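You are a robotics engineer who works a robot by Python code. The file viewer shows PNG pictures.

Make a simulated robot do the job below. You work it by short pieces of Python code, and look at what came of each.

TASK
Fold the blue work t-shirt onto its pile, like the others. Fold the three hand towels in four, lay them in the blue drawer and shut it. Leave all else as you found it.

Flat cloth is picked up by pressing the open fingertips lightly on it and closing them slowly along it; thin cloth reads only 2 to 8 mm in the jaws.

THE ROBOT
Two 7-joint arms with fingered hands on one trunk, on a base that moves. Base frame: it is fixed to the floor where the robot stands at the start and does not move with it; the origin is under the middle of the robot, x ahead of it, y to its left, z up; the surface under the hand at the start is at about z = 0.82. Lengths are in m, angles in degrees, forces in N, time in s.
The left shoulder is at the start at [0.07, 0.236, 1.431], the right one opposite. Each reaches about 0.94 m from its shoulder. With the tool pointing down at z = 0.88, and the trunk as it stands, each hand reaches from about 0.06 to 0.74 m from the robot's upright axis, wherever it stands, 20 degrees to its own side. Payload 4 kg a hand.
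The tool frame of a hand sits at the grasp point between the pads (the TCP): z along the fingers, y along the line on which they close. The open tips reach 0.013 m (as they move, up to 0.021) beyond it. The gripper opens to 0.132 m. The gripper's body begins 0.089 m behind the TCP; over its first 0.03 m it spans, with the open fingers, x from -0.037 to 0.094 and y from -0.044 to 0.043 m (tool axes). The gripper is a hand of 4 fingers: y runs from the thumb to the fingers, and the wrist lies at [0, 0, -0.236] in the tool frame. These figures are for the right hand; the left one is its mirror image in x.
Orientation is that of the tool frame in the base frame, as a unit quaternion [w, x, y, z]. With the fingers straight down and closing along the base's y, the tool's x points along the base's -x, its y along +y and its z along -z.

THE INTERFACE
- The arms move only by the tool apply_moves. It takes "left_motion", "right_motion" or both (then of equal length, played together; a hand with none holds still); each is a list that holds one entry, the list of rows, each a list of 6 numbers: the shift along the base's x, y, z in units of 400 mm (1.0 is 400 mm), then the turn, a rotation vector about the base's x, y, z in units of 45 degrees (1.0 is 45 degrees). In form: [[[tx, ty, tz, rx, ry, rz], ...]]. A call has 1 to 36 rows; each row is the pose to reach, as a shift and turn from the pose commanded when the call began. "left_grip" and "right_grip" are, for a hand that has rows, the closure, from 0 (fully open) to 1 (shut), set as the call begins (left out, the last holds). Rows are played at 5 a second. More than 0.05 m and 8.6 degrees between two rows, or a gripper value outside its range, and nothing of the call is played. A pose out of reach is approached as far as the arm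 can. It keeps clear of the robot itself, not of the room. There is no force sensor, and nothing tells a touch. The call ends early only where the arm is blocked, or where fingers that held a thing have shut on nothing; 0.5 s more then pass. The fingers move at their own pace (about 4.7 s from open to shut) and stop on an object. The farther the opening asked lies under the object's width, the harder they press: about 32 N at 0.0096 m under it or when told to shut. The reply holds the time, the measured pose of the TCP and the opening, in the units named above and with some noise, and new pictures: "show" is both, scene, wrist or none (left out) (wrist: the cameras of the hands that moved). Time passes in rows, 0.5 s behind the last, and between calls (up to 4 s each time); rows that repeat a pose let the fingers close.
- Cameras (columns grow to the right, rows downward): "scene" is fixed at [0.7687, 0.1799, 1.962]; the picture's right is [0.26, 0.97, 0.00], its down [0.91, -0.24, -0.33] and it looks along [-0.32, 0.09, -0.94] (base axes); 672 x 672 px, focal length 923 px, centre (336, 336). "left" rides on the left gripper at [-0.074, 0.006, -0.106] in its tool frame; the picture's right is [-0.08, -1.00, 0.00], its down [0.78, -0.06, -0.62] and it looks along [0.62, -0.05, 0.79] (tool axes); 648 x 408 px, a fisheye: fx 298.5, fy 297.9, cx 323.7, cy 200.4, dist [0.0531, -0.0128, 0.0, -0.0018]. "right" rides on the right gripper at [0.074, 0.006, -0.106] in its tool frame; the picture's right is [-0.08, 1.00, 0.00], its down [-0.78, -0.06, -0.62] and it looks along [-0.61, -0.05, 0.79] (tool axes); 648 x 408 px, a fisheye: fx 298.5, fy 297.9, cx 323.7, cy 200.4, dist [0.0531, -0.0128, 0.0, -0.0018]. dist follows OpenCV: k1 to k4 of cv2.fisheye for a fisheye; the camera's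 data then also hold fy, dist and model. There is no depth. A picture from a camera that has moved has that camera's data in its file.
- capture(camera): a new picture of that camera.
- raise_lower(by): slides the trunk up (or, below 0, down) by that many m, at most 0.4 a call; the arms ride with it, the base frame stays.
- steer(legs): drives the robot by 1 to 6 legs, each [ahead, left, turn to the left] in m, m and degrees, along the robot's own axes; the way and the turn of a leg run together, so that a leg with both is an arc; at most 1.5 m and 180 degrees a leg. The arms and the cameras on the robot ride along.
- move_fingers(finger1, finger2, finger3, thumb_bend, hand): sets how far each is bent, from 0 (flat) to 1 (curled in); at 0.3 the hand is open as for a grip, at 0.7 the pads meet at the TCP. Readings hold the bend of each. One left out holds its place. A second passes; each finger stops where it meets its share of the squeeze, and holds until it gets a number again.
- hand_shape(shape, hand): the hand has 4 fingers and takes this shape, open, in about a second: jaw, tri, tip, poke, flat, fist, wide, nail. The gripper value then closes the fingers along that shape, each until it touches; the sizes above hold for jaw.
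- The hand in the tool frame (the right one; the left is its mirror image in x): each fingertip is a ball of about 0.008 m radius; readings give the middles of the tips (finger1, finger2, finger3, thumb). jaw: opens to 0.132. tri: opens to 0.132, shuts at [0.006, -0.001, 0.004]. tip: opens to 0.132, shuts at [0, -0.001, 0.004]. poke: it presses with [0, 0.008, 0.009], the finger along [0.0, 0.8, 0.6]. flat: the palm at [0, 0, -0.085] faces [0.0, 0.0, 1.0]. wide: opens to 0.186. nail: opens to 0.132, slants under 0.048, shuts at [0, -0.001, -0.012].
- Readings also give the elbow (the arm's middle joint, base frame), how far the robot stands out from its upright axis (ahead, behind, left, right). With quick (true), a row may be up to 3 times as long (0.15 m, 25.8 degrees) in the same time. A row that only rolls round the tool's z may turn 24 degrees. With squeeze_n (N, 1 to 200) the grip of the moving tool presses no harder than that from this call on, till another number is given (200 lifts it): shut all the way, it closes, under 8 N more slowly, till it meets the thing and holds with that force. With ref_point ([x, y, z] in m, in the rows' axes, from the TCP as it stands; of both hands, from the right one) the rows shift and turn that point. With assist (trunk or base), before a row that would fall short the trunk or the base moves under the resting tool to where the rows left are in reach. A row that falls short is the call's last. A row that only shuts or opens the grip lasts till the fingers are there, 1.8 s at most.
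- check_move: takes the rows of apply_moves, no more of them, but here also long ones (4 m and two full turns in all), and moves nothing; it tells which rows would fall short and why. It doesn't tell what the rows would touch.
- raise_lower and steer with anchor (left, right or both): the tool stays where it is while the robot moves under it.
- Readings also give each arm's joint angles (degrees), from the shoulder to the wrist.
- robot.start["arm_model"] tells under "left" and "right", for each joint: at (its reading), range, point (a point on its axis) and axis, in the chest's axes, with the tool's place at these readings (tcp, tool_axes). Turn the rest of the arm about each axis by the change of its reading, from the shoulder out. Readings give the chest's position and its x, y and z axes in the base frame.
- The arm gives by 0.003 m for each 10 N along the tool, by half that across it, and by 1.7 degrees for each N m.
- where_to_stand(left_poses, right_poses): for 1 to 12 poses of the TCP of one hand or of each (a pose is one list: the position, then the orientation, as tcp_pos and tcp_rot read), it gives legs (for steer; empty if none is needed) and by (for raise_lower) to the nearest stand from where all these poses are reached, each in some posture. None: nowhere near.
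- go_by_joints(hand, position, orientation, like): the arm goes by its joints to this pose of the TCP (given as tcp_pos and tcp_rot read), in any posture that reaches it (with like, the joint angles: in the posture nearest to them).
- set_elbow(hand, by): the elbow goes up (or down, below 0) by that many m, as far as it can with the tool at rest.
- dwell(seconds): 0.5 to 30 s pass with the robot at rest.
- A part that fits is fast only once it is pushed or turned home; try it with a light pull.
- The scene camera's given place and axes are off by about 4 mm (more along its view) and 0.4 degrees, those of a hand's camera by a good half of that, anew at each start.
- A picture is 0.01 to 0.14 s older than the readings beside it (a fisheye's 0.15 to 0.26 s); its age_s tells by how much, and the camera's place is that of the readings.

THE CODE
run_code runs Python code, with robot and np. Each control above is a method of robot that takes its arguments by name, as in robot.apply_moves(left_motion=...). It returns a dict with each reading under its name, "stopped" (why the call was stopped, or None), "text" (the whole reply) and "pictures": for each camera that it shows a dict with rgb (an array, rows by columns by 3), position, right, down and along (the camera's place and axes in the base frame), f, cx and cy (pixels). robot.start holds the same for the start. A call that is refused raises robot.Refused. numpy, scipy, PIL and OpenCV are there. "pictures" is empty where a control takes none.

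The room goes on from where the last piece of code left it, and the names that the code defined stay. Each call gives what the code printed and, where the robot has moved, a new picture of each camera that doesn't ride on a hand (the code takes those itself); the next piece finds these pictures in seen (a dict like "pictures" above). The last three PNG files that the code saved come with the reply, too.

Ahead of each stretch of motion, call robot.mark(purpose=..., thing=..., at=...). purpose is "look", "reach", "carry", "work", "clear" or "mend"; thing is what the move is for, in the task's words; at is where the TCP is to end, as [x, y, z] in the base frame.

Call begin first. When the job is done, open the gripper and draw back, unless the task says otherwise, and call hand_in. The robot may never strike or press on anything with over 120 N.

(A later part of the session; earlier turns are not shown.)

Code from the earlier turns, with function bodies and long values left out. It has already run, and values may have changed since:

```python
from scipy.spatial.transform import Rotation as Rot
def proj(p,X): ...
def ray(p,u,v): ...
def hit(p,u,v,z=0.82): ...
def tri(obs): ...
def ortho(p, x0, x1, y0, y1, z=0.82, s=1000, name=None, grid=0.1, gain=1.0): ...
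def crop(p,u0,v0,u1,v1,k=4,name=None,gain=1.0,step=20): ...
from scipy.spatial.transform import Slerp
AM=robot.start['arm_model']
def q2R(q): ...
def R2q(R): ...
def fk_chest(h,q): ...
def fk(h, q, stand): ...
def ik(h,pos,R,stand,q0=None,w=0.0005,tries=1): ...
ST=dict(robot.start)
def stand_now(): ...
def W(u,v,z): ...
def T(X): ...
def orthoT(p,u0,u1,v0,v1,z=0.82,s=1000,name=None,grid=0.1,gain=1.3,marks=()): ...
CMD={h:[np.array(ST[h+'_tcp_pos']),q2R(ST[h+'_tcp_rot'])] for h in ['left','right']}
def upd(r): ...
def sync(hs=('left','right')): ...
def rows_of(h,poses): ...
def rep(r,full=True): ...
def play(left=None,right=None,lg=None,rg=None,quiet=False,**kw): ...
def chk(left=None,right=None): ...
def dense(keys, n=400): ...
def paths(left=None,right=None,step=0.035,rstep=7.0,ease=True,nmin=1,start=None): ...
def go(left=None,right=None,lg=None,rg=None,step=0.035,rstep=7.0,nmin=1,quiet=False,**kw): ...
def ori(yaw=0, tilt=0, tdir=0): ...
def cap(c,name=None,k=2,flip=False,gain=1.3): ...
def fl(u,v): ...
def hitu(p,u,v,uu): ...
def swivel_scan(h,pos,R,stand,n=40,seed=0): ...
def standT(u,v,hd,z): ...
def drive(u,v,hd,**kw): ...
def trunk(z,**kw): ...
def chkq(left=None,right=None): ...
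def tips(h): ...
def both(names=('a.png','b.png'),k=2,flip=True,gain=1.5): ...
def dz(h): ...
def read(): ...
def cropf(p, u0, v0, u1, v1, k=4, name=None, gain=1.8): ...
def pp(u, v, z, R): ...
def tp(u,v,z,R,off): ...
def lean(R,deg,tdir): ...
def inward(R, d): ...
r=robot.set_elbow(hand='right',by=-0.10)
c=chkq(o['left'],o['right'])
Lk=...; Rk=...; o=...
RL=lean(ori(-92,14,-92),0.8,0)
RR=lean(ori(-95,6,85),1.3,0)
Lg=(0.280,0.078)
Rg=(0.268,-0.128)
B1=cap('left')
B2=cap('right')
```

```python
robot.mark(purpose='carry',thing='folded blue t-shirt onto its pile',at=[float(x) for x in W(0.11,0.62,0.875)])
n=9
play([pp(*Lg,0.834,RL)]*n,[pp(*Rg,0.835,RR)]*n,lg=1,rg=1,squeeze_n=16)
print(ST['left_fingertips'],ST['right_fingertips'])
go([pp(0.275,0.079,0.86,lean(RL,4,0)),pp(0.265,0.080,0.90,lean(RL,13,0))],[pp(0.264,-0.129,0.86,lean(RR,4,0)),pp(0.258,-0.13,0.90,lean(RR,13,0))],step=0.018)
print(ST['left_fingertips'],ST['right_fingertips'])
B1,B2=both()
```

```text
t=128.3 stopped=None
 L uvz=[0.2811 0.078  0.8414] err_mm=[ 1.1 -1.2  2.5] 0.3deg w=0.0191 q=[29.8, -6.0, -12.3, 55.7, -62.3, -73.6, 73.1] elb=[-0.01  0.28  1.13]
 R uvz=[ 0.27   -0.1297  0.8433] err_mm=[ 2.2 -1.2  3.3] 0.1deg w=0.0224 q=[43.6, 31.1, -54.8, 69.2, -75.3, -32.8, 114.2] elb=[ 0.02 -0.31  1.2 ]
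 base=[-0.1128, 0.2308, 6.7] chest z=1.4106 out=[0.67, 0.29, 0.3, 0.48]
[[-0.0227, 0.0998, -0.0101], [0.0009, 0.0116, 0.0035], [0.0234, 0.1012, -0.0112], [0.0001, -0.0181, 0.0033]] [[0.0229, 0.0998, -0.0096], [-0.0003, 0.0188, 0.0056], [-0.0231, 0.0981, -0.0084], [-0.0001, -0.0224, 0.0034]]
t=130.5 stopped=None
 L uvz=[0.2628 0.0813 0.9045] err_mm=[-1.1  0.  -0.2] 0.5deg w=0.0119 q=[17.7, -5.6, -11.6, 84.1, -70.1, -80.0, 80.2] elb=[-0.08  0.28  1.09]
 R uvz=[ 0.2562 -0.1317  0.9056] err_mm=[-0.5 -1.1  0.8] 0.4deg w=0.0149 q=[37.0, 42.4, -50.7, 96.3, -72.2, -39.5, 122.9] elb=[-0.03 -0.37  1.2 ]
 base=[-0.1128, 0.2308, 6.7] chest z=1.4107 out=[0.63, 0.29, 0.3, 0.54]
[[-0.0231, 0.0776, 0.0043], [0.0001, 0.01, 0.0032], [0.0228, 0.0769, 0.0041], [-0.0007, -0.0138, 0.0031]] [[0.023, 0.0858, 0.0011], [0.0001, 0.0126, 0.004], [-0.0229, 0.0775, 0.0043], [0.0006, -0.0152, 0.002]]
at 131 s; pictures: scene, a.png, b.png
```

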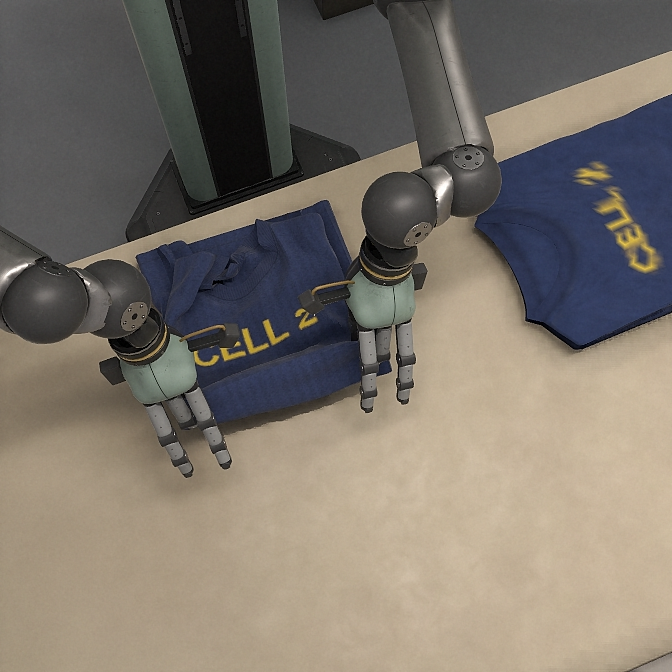

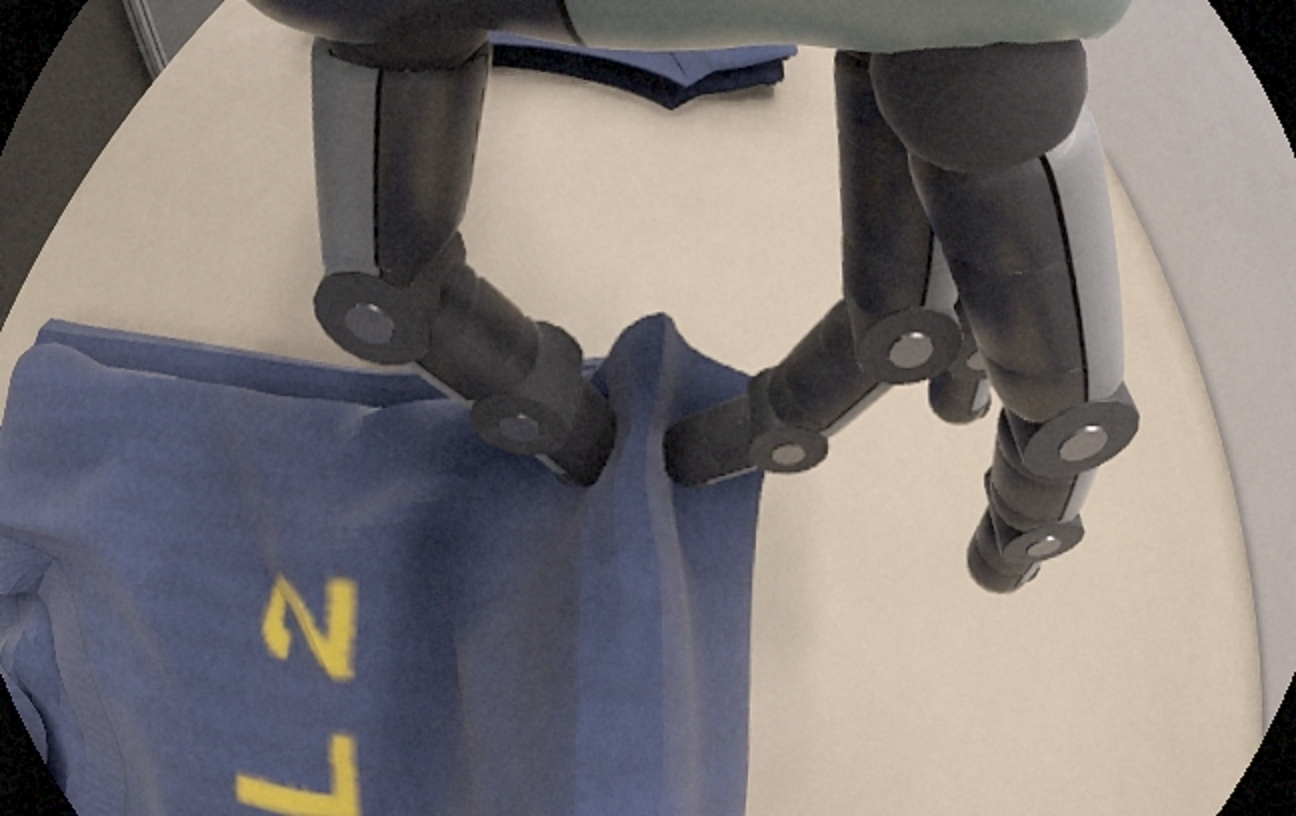

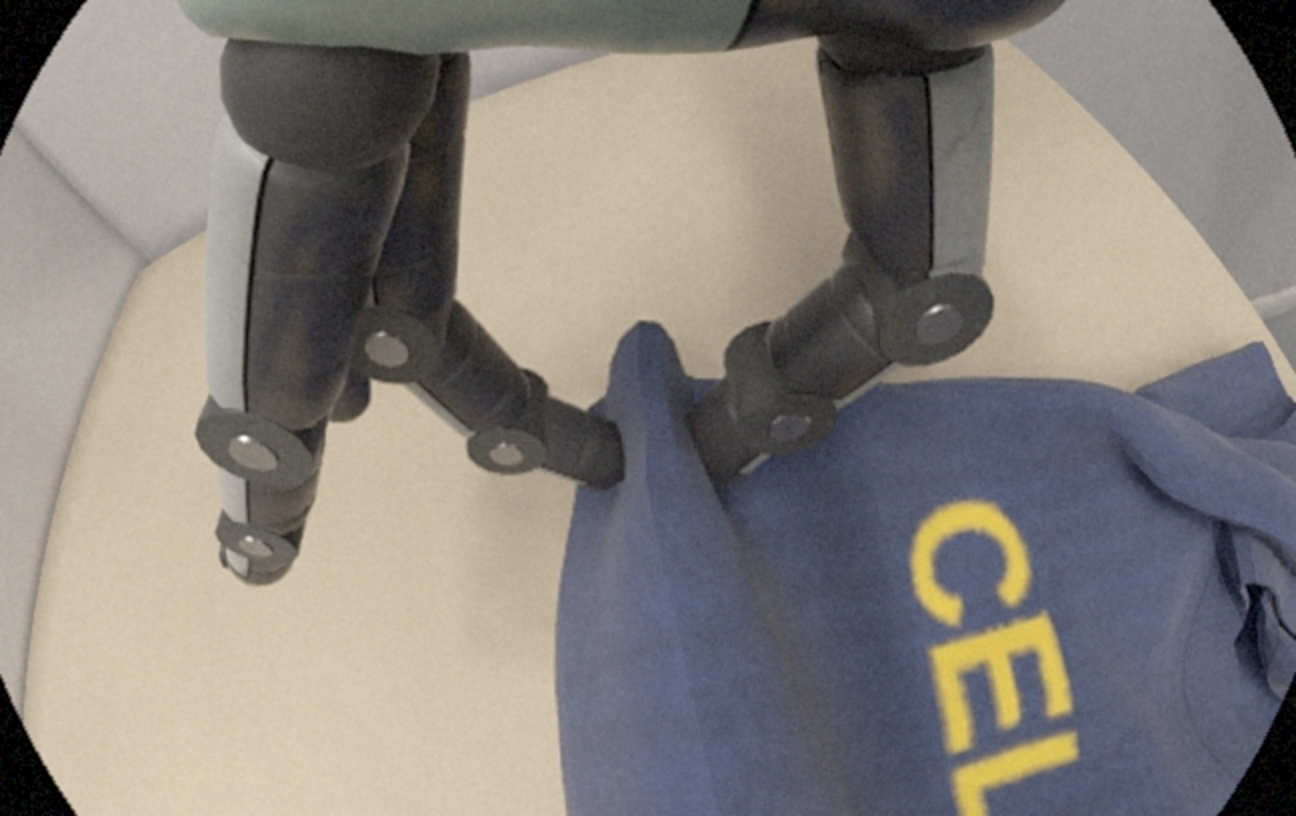

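```python
RL0=ori(-92,14,-92); RR0=ori(-92,4,88)
Lk=[pp(0.285,0.10,0.96,lean(RL0,26,0)),pp(0.32,0.125,1.03,lean(RL0,38,0))]
Rk=[pp(0.28,-0.11,0.96,lean(RR0,26,0)),pp(0.318,-0.085,1.03,lean(RR0,38,0))]
o=paths(Lk,Rk,step=0.03); c=chkq(o['left'],o['right']); print(c)
if 'every' in c:
    go(Lk,Rk,step=0.03)
    if ST['stands out'][3]<0.55:
        Lk=[pp(0.33,0.15,1.10,lean(RL0,46,0)),pp(0.33,0.17,1.16,lean(RL0,52,0))]
        Rk=[pp(0.33,-0.06,1.10,lean(RR0,46,0)),pp(0.33,-0.04,1.16,lean(RR0,52,0))]
        o=paths(Lk,Rk,step=0.03); c=chkq(o['left'],o['right']); print(c)
        if 'every' in c: go(Lk,Rk,step=0.03)
    B1,B2=both()
```

```text
every row is in reach
t=132.5 stopped=None
 L uvz=[0.3167 0.1264 1.0346] err_mm=[-0.4  0.2  0.8] 0.1deg w=0.0119 q=[18.5, 8.7, -19.5, 107.9, -60.7, -73.4, 79.7] elb=[-0.07  0.36  1.09]
 R uvz=[ 0.3146 -0.0859  1.034 ] err_mm=[-0.3 -0.5  0.1] 0.1deg w=0.0142 q=[41.9, 42.5, -50.6, 113.1, -67.4, -56.7, 125.3] elb=[-0.01 -0.37  1.22]
 base=[-0.1128, 0.2308, 6.7] chest z=1.41 out=[0.68, 0.29, 0.34, 0.54]
every row is in reach
t=136.4 stopped=None
 L uvz=[0.3264 0.1711 1.1636] err_mm=[ 0.1 -0.1  0.6] 0.4deg w=0.0116 q=[7.9, -9.6, -10.3, 125.8, -1.6, -83.0, 0.6] elb=[-0.13  0.26  1.08]
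 R uvz=[ 0.3258 -0.0407  1.1648] err_mm=[-0.3 -0.3  1.7] 0.3deg w=0.0142 q=[67.4, 39.1, -67.3, 122.8, -84.1, -60.1, 157.4] elb=[ 0.06 -0.35  1.31]
 base=[-0.1128, 0.2308, 6.7] chest z=1.4109 out=[0.67, 0.29, 0.3, 0.51]
at 137 s; pictures: scene, a.png, b.png
```

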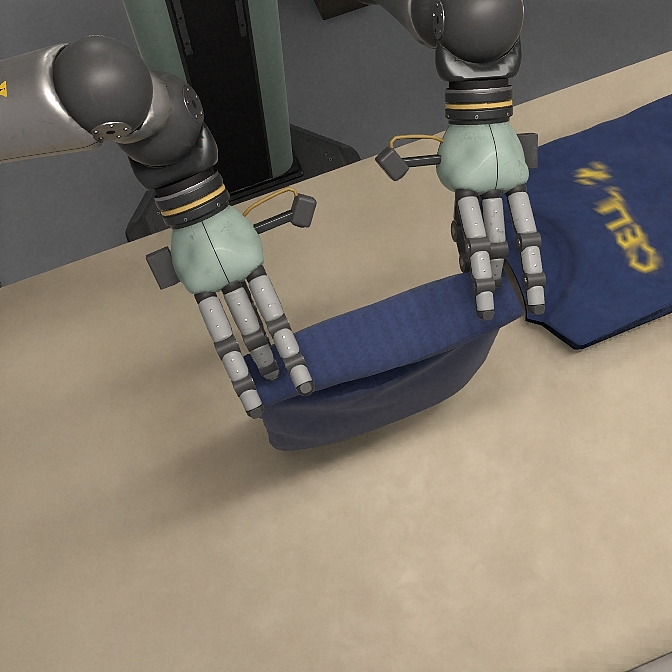

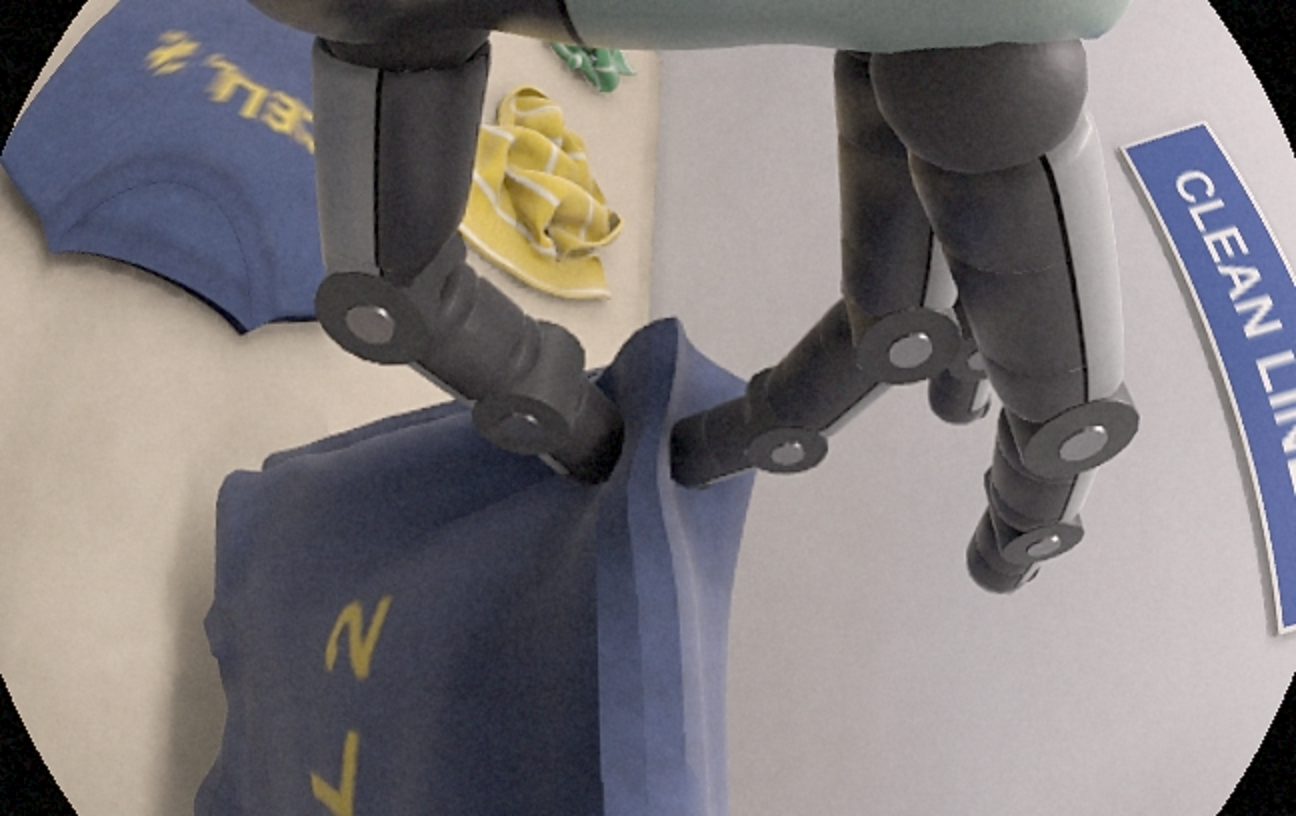

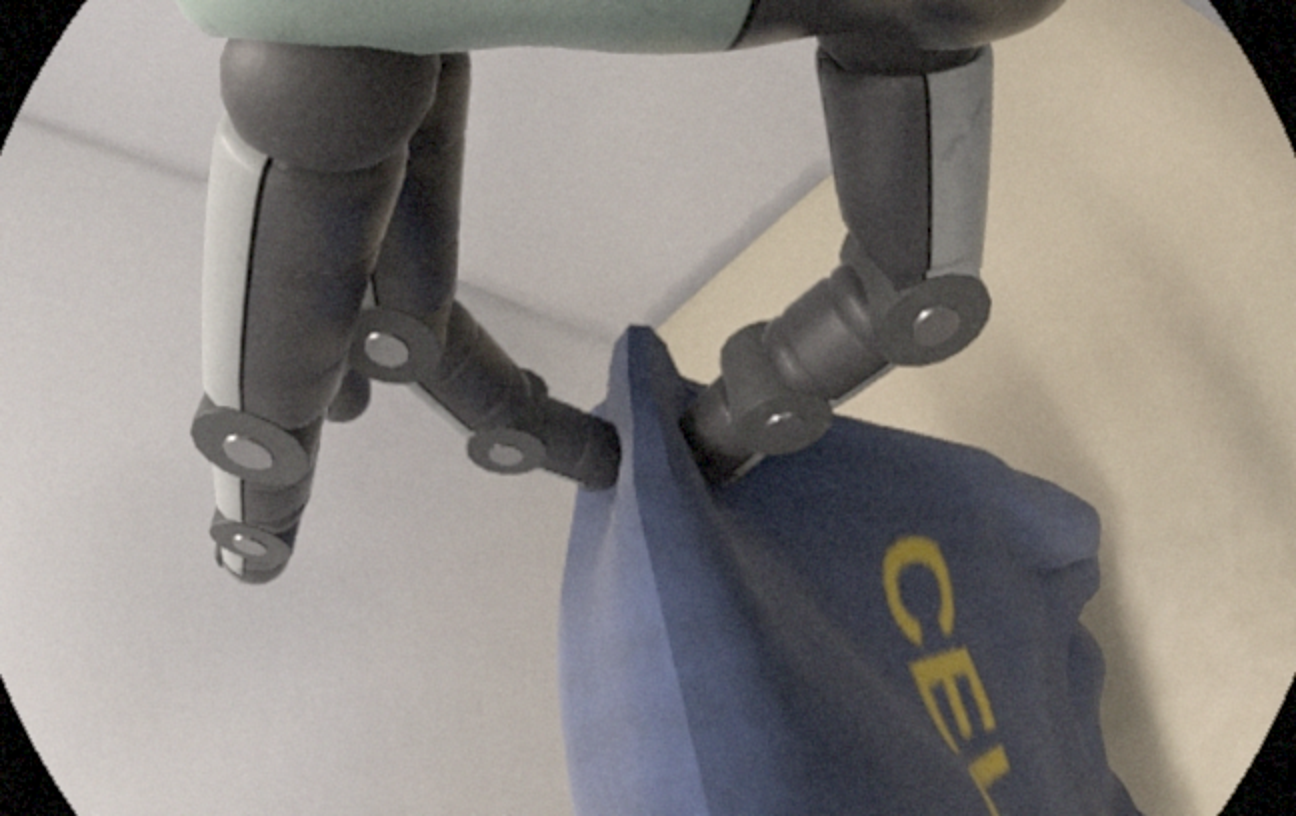

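```python
Sx=cap('scene')
def hang(p,u,v,uu): return hitu(p,u,v,uu).round(3)
print('L shoulder',[hang(B1,*fl(222,480),x) for x in (0.29,0.31,0.33)])
print('L collar',[hang(B1,*fl(205,625),x) for x in (0.29,0.31,0.33)])
print('R shoulder',[hang(B2,*fl(1098,515),x) for x in (0.29,0.31,0.33)])
Rz=lambda a:Rot.from_euler('z',a,degrees=True)
def rl(t,lat): return Rz(90)*lean(ori(-90,lat,-90),t,0)
def rr(t,lat): return Rz(90)*lean(ori(-90,lat,90),t,0)
def marg(h,q):
    rg=np.array(AM[h]['range']); return np.minimum(q-rg[:,0],rg[:,1]-q).min()
for stT in [(-0.22,0.0,45,1.45),(-0.2,0.05,55,1.45),(-0.2,-0.05,60,1.45),(-0.2,0.1,45,1.45),(-0.18,0.2,50,1.40),(-0.18,0.28,45,1.40)]:
    st=standT(*stT); out=[]
    for v,z,t,ll,lr in [(0.29,1.19,50,30,-15),(0.45,1.04,35,25,-10),(0.62,0.875,0,14,0)]:
        for h,u,Rr in [('left',0.108,rl(t,ll)),('right',0.316,rr(t,lr))]:
            o=swivel_scan(h,W(u,v,z),Rr,st,5)
            out.append(round(o[0][0]) if o else None)
    print(stT,out)
```

```text
L shoulder [array([0.29 , 0.191, 0.906]), array([0.31 , 0.215, 0.785]), array([0.33 , 0.239, 0.664])]
L collar [array([0.29 , 0.117, 0.942]), array([0.31 , 0.114, 0.833]), array([0.33 , 0.111, 0.725])]
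R shoulder [array([ 0.29 , -0.065,  0.819]), array([ 0.31 , -0.103,  0.638]), array([ 0.33 , -0.142,  0.457])]
(-0.22, 0.0, 45, 1.45) [None, 12, 29, 8, 20, None]
(-0.2, 0.05, 55, 1.45) [None, 3, 28, 8, 13, None]
(-0.2, -0.05, 60, 1.45) [5, 12, 38, 20, None, None]
(-0.2, 0.1, 45, 1.45) [None, 5, 18, 4, 15, None]
(-0.18, 0.2, 50, 1.4) [None, None, 2, 15, 14, 14]
(-0.18, 0.28, 45, 1.4) [None, None, None, 10, 20, 17]
at 137 s; pictures: none, as the robot has not moved
```

```python
for stT in [(-0.22,0.0,45,1.45),(-0.28,-0.03,50,1.45),(-0.25,-0.08,55,1.45),(-0.33,0.0,45,1.45)]:
    st=standT(*stT); print(stT)
    for h,u,f,lats in [('left',0.108,rl,(15,30,45)),('right',0.316,rr,(0,-15,-30))]:
        out=[]
        for t in (35,50,65):
            for lat in lats:
                o=swivel_scan(h,W(u,0.28,1.19),f(t,lat),st,4)
                out.append(((t,lat),round(o[0][0]) if o else None))
        print('  ',h,out)
```

```text
(-0.22, 0.0, 45, 1.45)
   left [((35, 15), None), ((35, 30), None), ((35, 45), 6), ((50, 15), None), ((50, 30), None), ((50, 45), 8), ((65, 15), None), ((65, 30), None), ((65, 45), 13)]
   right [((35, 0), None), ((35, -15), 9), ((35, -30), 17), ((50, 0), None), ((50, -15), 12), ((50, -30), 10), ((65, 0), None), ((65, -15), 17), ((65, -30), 12)]
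(-0.28, -0.03, 50, 1.45)
   left [((35, 15), None), ((35, 30), 7), ((35, 45), 18), ((50, 15), None), ((50, 30), 3), ((50, 45), 17), ((65, 15), None), ((65, 30), None), ((65, 45), 9)]
   right [((35, 0), None), ((35, -15), 10), ((35, -30), 23), ((50, 0), 2), ((50, -15), 12), ((50, -30), 2), ((65, 0), None), ((65, -15), 23), ((65, -30), 20)]
(-0.25, -0.08, 55, 1.45)
   left [((35, 15), None), ((35, 30), 12), ((35, 45), 17), ((50, 15), None), ((50, 30), 8), ((50, 45), 19), ((65, 15), None), ((65, 30), 2), ((65, 45), 12)]
   right [((35, 0), None), ((35, -15), 11), ((35, -30), 21), ((50, 0), 5), ((50, -15), 10), ((50, -30), 19), ((65, 0), None), ((65, -15), 24), ((65, -30), 18)]
(-0.33, 0.0, 45, 1.45)
   left [((35, 15), None), ((35, 30), 6), ((35, 45), 22), ((50, 15), None), ((50, 30), 2), ((50, 45), 14), ((65, 15), None), ((65, 30), None), ((65, 45), 7)]
   right [((35, 0), None), ((35, -15), 11), ((35, -30), 25), ((50, 0), 2), ((50, -15), 10), ((50, -30), 2), ((65, 0), None), ((65, -15), 9), ((65, -30), 27)]
at 137 s; pictures: none, as the robot has not moved
```

```python
trunk(1.45)
drive(-0.26,-0.07,55)
Lk=[pp(0.108,0.28,1.20,rl(45,35))]; Rk=[pp(0.316,0.28,1.20,rr(45,-20))]
def pair_keys(Lend,Rend,n=4):
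    # keep the hands' distance while the pair turns
    a0,b0=CMD['left'][0],CMD['right'][0]; a1,b1=Lend[0],Rend[0]
    c0,c1=(a0+b0)/2,(a1+b1)/2; d0,d1=a0-b0,a1-b1
    sl=Slerp([0,1],Rot.concatenate([CMD['left'][1],Lend[1]])); sr=Slerp([0,1],Rot.concatenate([CMD['right'][1],Rend[1]]))
    Lk=[];Rk=[]
    for s in np.arange(1,n+1)/n:
        d=d0+(d1-d0)*s; d*=(np.linalg.norm(d0)*(1-s)+np.linalg.norm(d1)*s)/np.linalg.norm(d); c=c0+(c1-c0)*s
        Lk.append((c+d/2,sl(s))); Rk.append((c-d/2,sr(s)))
    return Lk,Rk
Lk,Rk=pair_keys(Lk[0],Rk[0])
o=paths(Lk,Rk,step=0.022); print(chkq(o['left'],o['right']))
```

```text
t=138.5 stopped=None
 L uvz=[0.3269 0.1711 1.2017] err_mm=[0. 0. 0.] 0.0deg w=0.0116 q=[8.3, -8.7, -12.6, 125.8, 6.7, -83.1, -5.3] elb=[-0.13  0.26  1.11]
 R uvz=[ 0.3254 -0.0412  1.2019] err_mm=[0. 0. 0.] 0.0deg w=0.0142 q=[67.6, 39.2, -67.5, 122.9, -84.2, -59.9, 157.7] elb=[ 0.06 -0.35  1.35]
 base=[-0.1128, 0.2308, 6.7] chest z=1.4483 out=[0.67, 0.29, 0.3, 0.51]
t=141.4 stopped=None
 L uvz=[0.0037 0.4821 1.2024] err_mm=[0. 0. 0.] 0.0deg w=0.0116 q=[8.3, -8.8, -12.6, 125.8, 6.6, -83.1, -5.3] elb=[-0.32  0.15  1.11]
 R uvz=[0.1801 0.3639 1.2028] err_mm=[0. 0. 0.] 0.0deg w=0.0139 q=[67.7, 39.1, -67.5, 122.9, -84.3, -60.0, 157.8] elb=[ 0.29 -0.03  1.35]
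 base=[-0.0749, 0.0818, 63.0] chest z=1.4484 out=[0.67, 0.29, 0.3, 0.51]
 leg [-0.057 -0.15  55.1  ] stand uv [-0.258 -0.069  0.   ] 56.2
every row is in reach
at 142 s; pictures: scene
```

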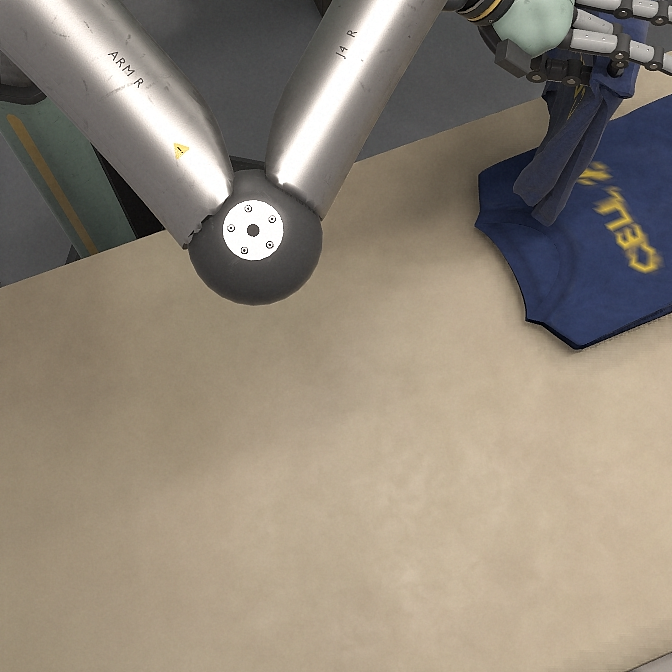

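```python
Lk,Rk=pair_keys(pp(0.108,0.28,1.20,rl(45,35)),pp(0.316,0.28,1.20,rr(45,-20)))
go(Lk,Rk,step=0.02)
B1,B2=both()
Sx=cap('scene'); crop(Sx,380,60,672,400,4,'c.png',1.8)
```

```text
t=148.1 stopped=None
 L uvz=[0.106  0.2771 1.2024] err_mm=[ 0.8 -0.  -0.5] 0.4deg w=0.0112 q=[58.3, 10.6, -89.7, 121.4, 20.2, -102.7, 94.0] elb=[-0.28  0.38  1.27]
 R uvz=[0.3142 0.2758 1.203 ] err_mm=[-0.1 -0.8 -0.3] 0.2deg w=0.0132 q=[64.7, 70.1, -65.4, 124.9, -54.4, -38.2, 101.0] elb=[ 0.31 -0.2   1.4 ]
 base=[-0.075, 0.0819, 63.0] chest z=1.4486 out=[0.68, 0.29, 0.33, 0.63]
at 150 s; pictures: scene, a.png, b.png, c.png
```

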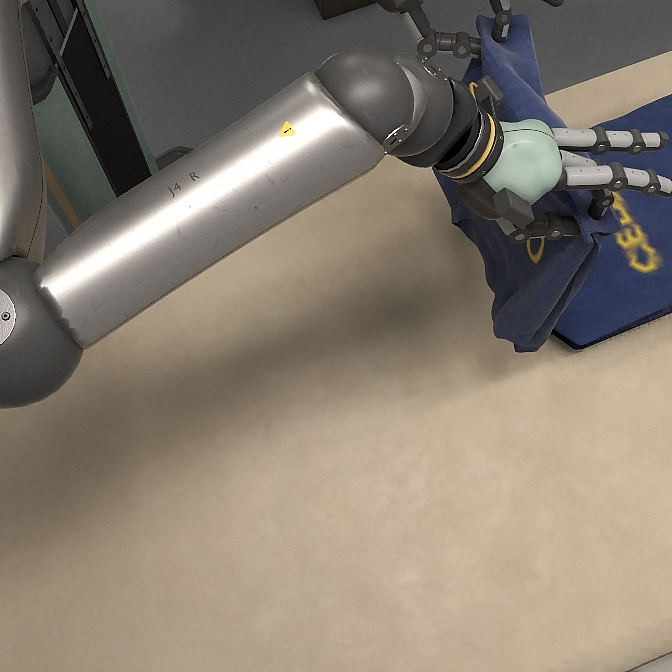

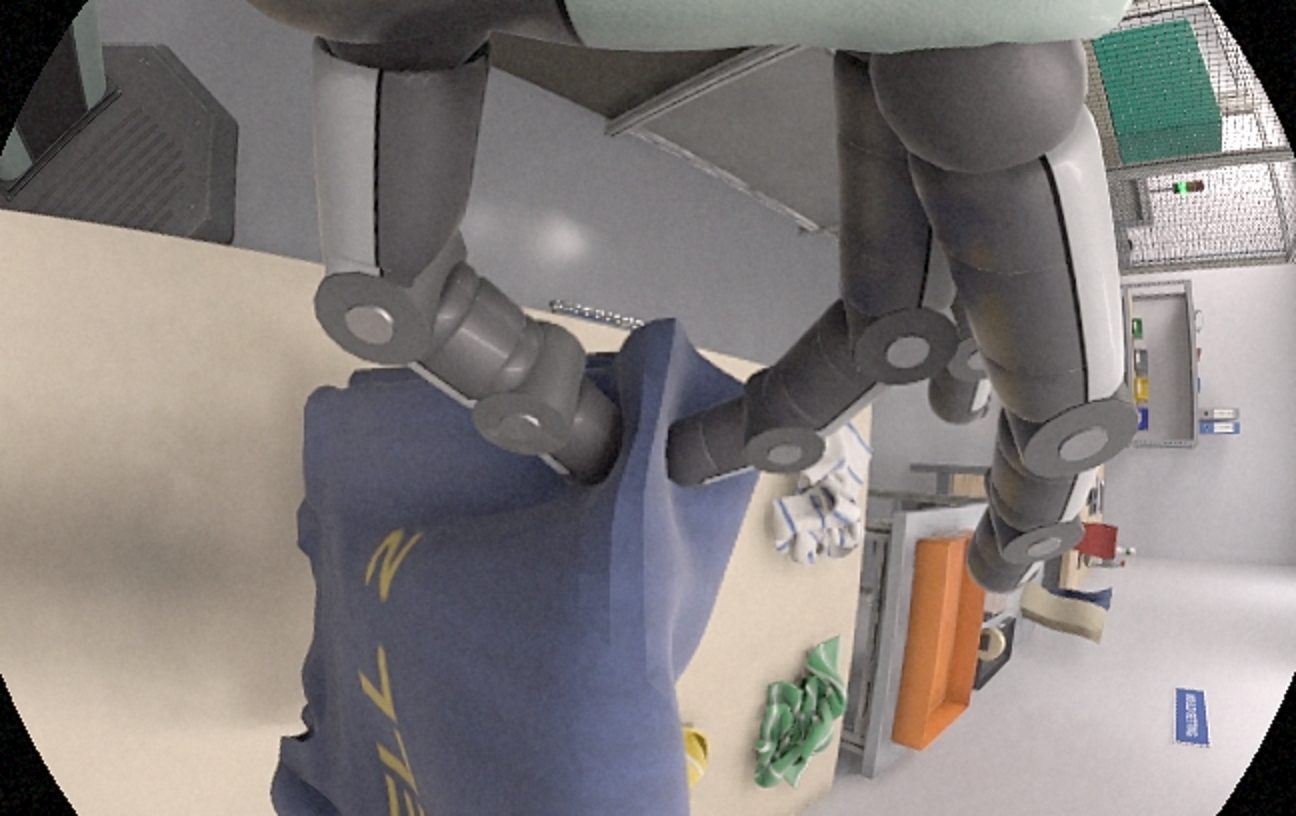

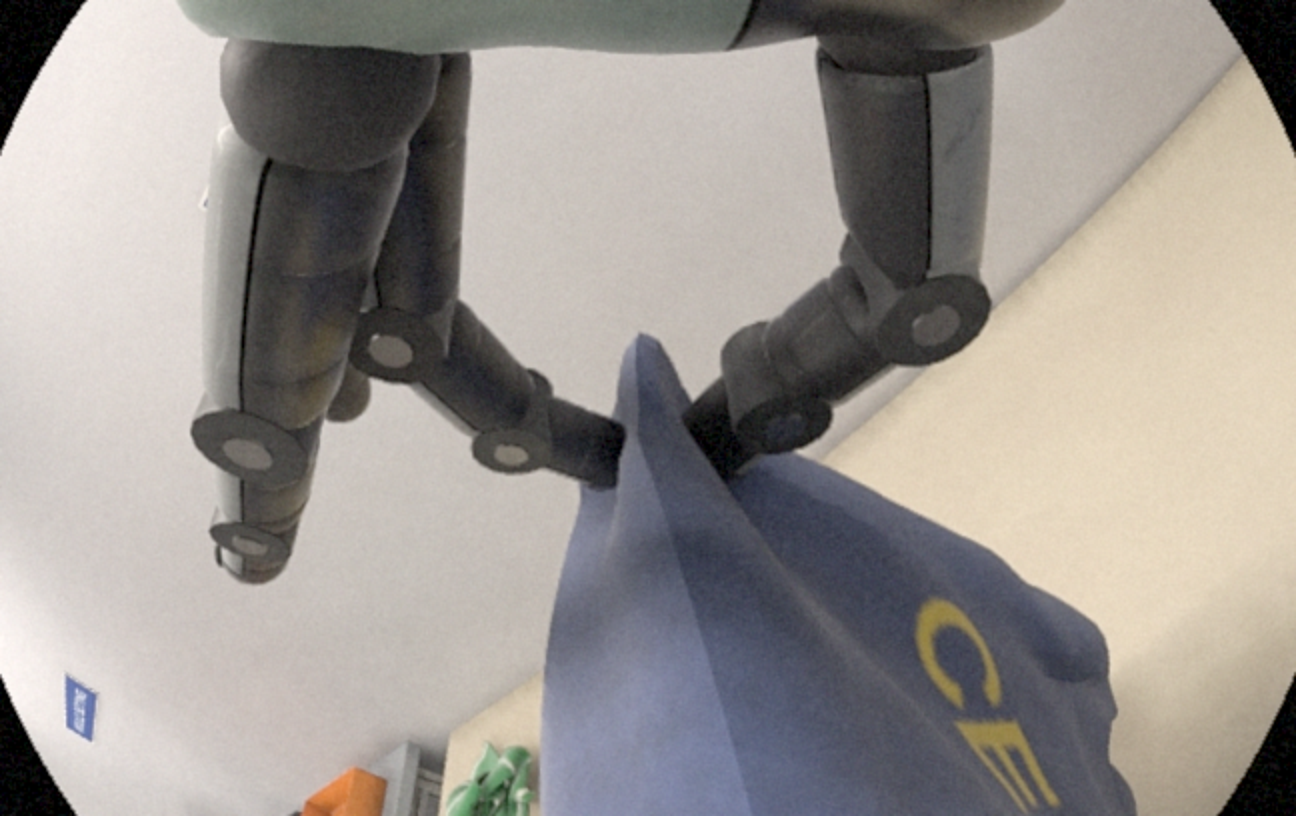

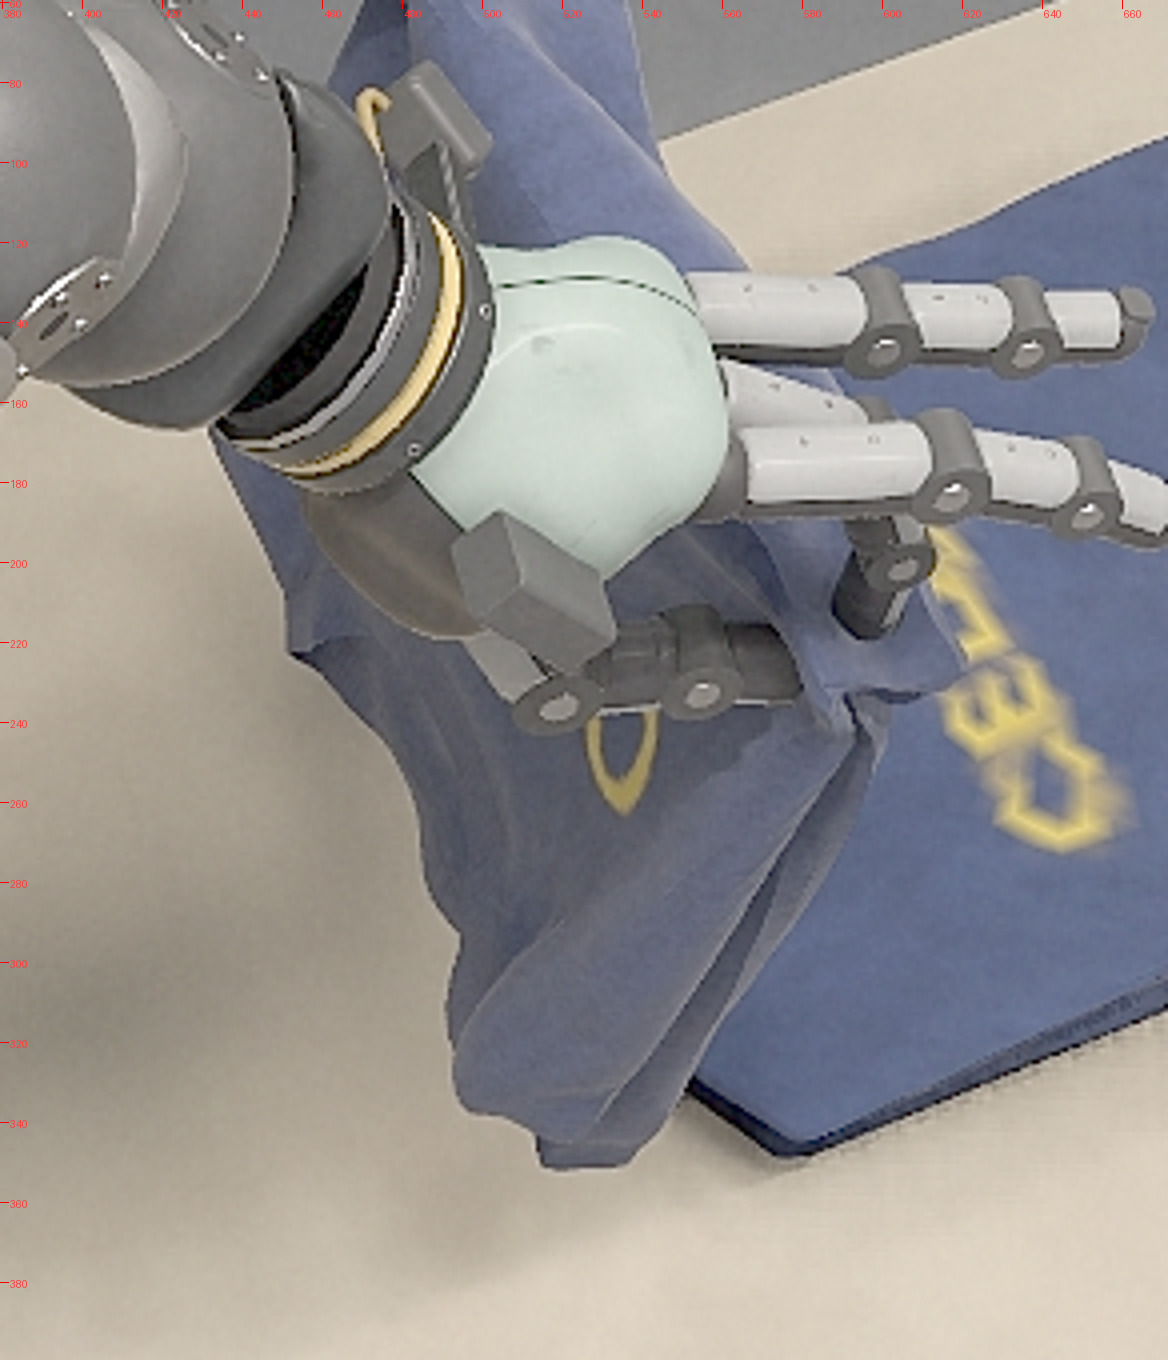

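```python
for a,b in [((452,223),(298,545)),((452,223),(300,505)),((433,167),(305,402)),((495,336),(272,800)),((494,293),(305,735))]:
    X,e=tri([(Sx,*a),(B1,*fl(*b))]); print(T(X).round(3),e)
X,e=tri([(Sx,495,336),(B2,*fl(1105,650))]); print(T(X).round(3),e)
for z in [0.86,0.88,0.90]: print(z,[T(hit(Sx,*a,z)).round(3)[:2] for a in [(452,223),(495,336),(516,350),(537,350)]])
cropf(B2,250,130,400,300,5,'a.png',2.0)
```

```text
[0.176 0.25  0.938] [array([ 1.4, -0.4]), array([1.4, 0.4])]
[0.159 0.26  0.896] [array([-0.7,  0.1]), array([-0.6, -0.2])]
[0.095 0.255 0.938] [array([-2.5,  0.2]), array([-2.5, -1.1])]
[0.332 0.226 0.953] [array([-3.2,  0.6]), array([-3. , -0.5])]
[0.286 0.248 0.96 ] [array([-1.1,  0.2]), array([-1.1, -0.2])]
[0.327 0.23  0.939] [array([-4.3, -0.2]), array([ 4.7, -0.8])]
0.86 [array([0.144, 0.272]), array([0.309, 0.258]), array([0.336, 0.275]), array([0.346, 0.299])]
0.88 [array([0.153, 0.266]), array([0.314, 0.252]), array([0.34 , 0.268]), array([0.35 , 0.292])]
0.9 [array([0.161, 0.26 ]), array([0.319, 0.246]), array([0.345, 0.262]), array([0.354, 0.286])]
at 150 s; pictures: a.png
```

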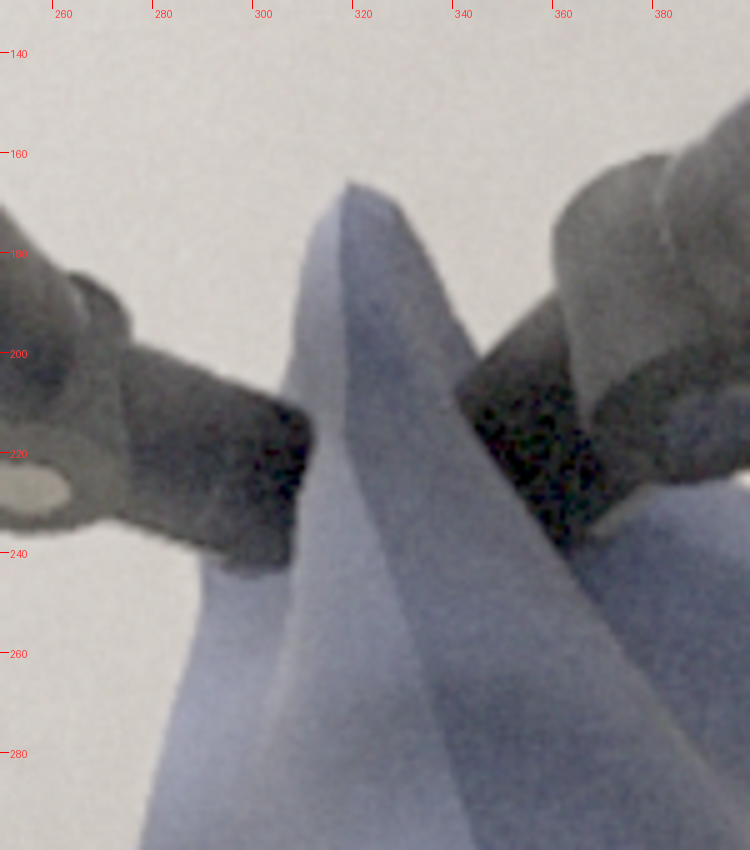

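```python
ks=[(0.288,1.165,45,34,-19),(0.32,1.128,43,32,-17),(0.37,1.088,39,28,-14),(0.45,1.018,32,22,-8)]
Lk=[pp(0.106,v,z,rl(t,a)) for v,z,t,a,b in ks]; Rk=[pp(0.314,v,z,rr(t,b)) for v,z,t,a,b in ks]
o=paths(Lk,Rk,step=0.018); c=chkq(o['left'],o['right']); print(c)
if 'every' in c:
    go(Lk,Rk,step=0.018)
    B1,B2=both()
    orthoT(cap('scene'),-0.05,0.5,0.1,0.75,z=0.865,name='c.png',s=1800,gain=1.6,grid=0.05)
```

```text
every row is in reach
t=153.4 stopped=None
 L uvz=[0.1045 0.447  1.0209] err_mm=[ 0.3 -0.6 -1. ] 0.3deg w=0.0116 q=[27.2, 8.0, -51.0, 92.5, 9.9, -77.1, 69.7] elb=[-0.34  0.28  1.15]
 R uvz=[0.3124 0.4469 1.0225] err_mm=[-0.9 -0.5  0.3] 0.3deg w=0.0119 q=[63.8, 34.1, -73.2, 70.3, -47.9, -24.1, 76.1] elb=[ 0.27 -0.01  1.32]
 base=[-0.075, 0.0819, 63.0] chest z=1.4483 out=[0.83, 0.29, 0.33, 0.49]
at 154 s; pictures: scene, a.png, b.png, c.png
```

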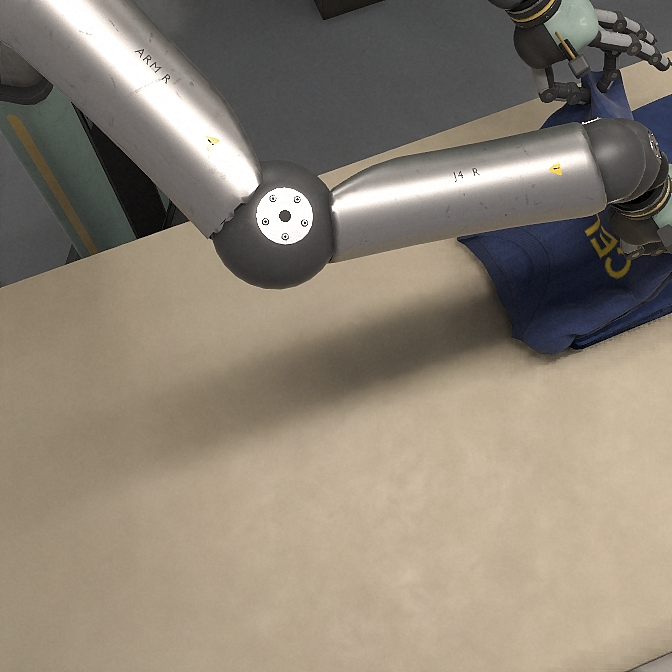

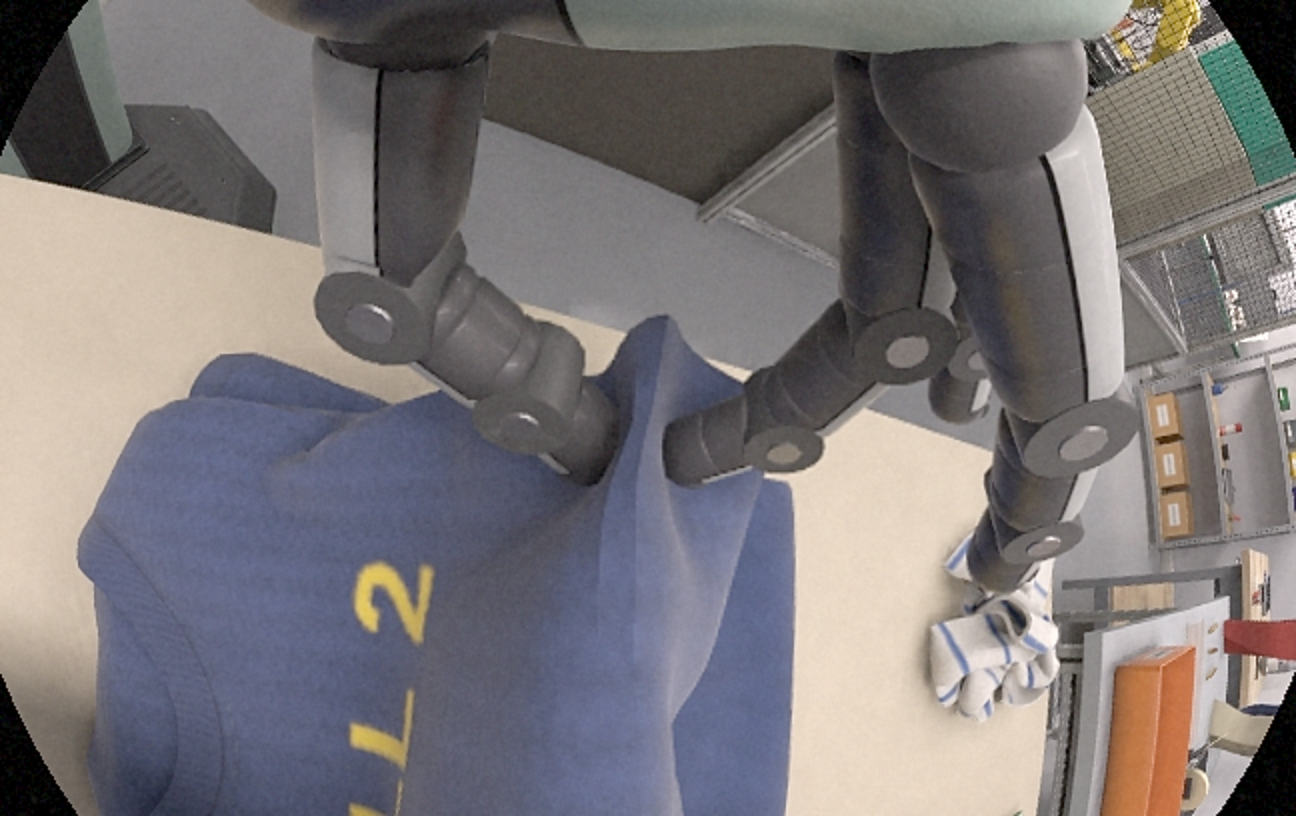

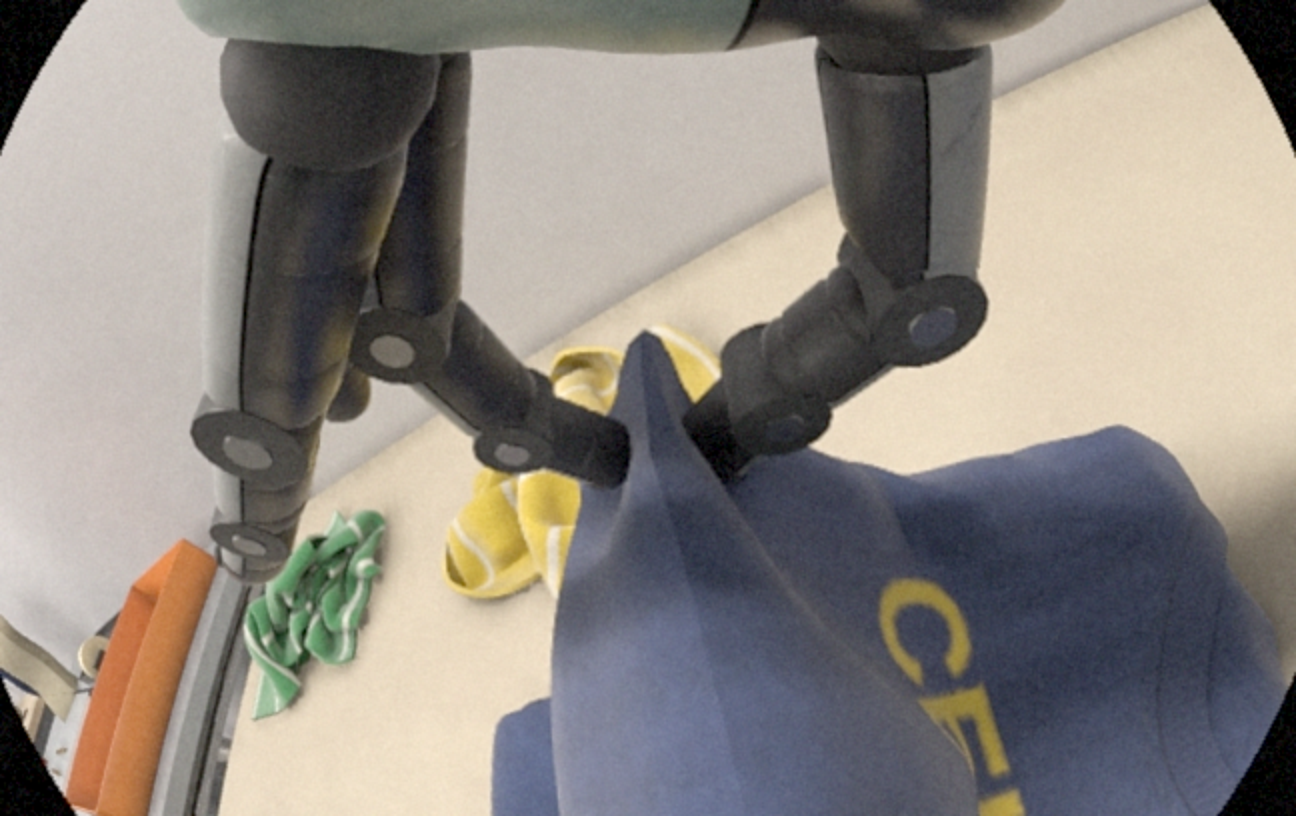

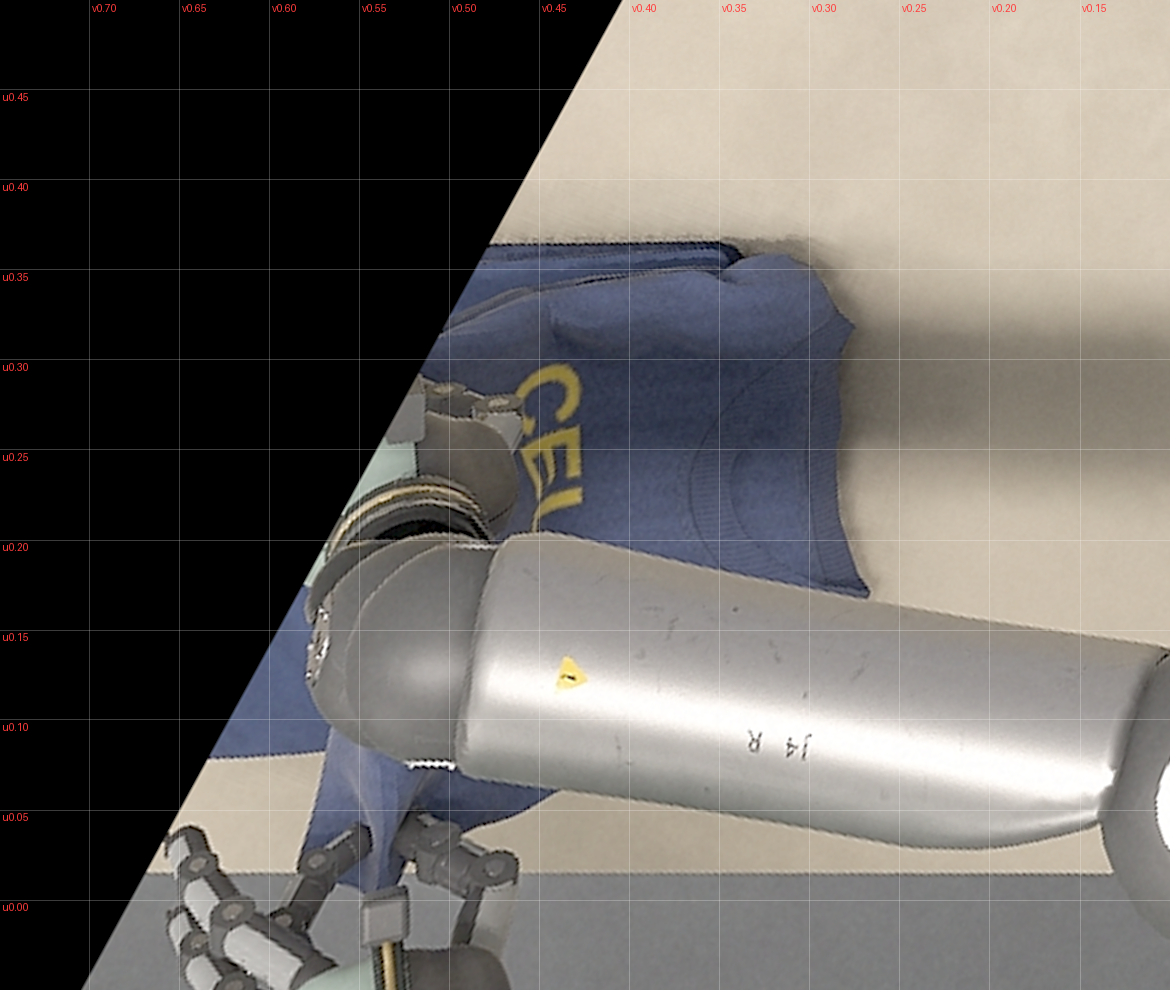

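```python
ks=[(0.49,0.995,33,22,-9),(0.53,0.965,35,22,-10)]
Lk=[pp(0.105,v,z,rl(t,a)) for v,z,t,a,b in ks]; Rk=[pp(0.313,v,z,rr(t,b)) for v,z,t,a,b in ks]
o=paths(Lk,Rk,step=0.015); c=chkq(o['left'],o['right']); print(c)
if 'every' in c:
    go(Lk,Rk,step=0.015)
    drive(-0.19,0.24,48,anchor='both')
    B1,B2=both()
    orthoT(cap('scene'),-0.05,0.5,0.1,0.75,z=0.865,name='c.png',s=1800,gain=1.6,grid=0.05)
    ks=[(0.56,0.92,16,18,-4),(0.585,0.878,0,14,0)]
    Lk=[pp(0.103,v,z,rl(t,a)) for v,z,t,a,b in ks]; Rk=[pp(0.311,v,z,rr(t,b)) for v,z,t,a,b in ks]
    o=paths(Lk,Rk,step=0.015); c=chkq(o['left'],o['right']); print(c)
```

```text
every row is in reach
t=155.7 stopped=None
 L uvz=[0.1027 0.5274 0.9683] err_mm=[-0.5  0.  -0.5] 0.2deg w=0.0116 q=[28.8, 7.0, -45.4, 76.9, 6.7, -63.0, 66.8] elb=[-0.33  0.29  1.15]
 R uvz=[0.3116 0.5272 0.9696] err_mm=[-0.5  0.   0.6] 0.3deg w=0.0116 q=[63.8, 16.4, -76.4, 41.4, -35.3, -17.7, 65.3] elb=[0.2  0.08 1.3 ]
 base=[-0.075, 0.0819, 63.0] chest z=1.4483 out=[0.89, 0.29, 0.34, 0.38]
t=162.6 stopped=None
 L uvz=[0.1013 0.5297 0.9688] err_mm=[0. 0. 0.] 0.0deg w=0.0116 q=[53.7, 10.3, -121.0, 108.8, 50.3, -101.1, 103.6] elb=[-0.17  0.67  1.23]
 R uvz=[0.3097 0.5309 0.9691] err_mm=[0. 0. 0.] 0.0deg w=0.0116 q=[47.7, 55.9, -80.5, 110.0, -28.5, -36.8, 73.8] elb=[0.34 0.08 1.3 ]
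 base=[-0.0463, 0.3983, 55.4] chest z=1.4481 out=[0.63, 0.29, 0.34, 0.58]
 leg [ 0.286  0.136 -8.2  ] stand uv [-0.192  0.242  0.   ] 48.6
every row is in reach
at 163 s; pictures: scene, a.png, b.png, c.png
```

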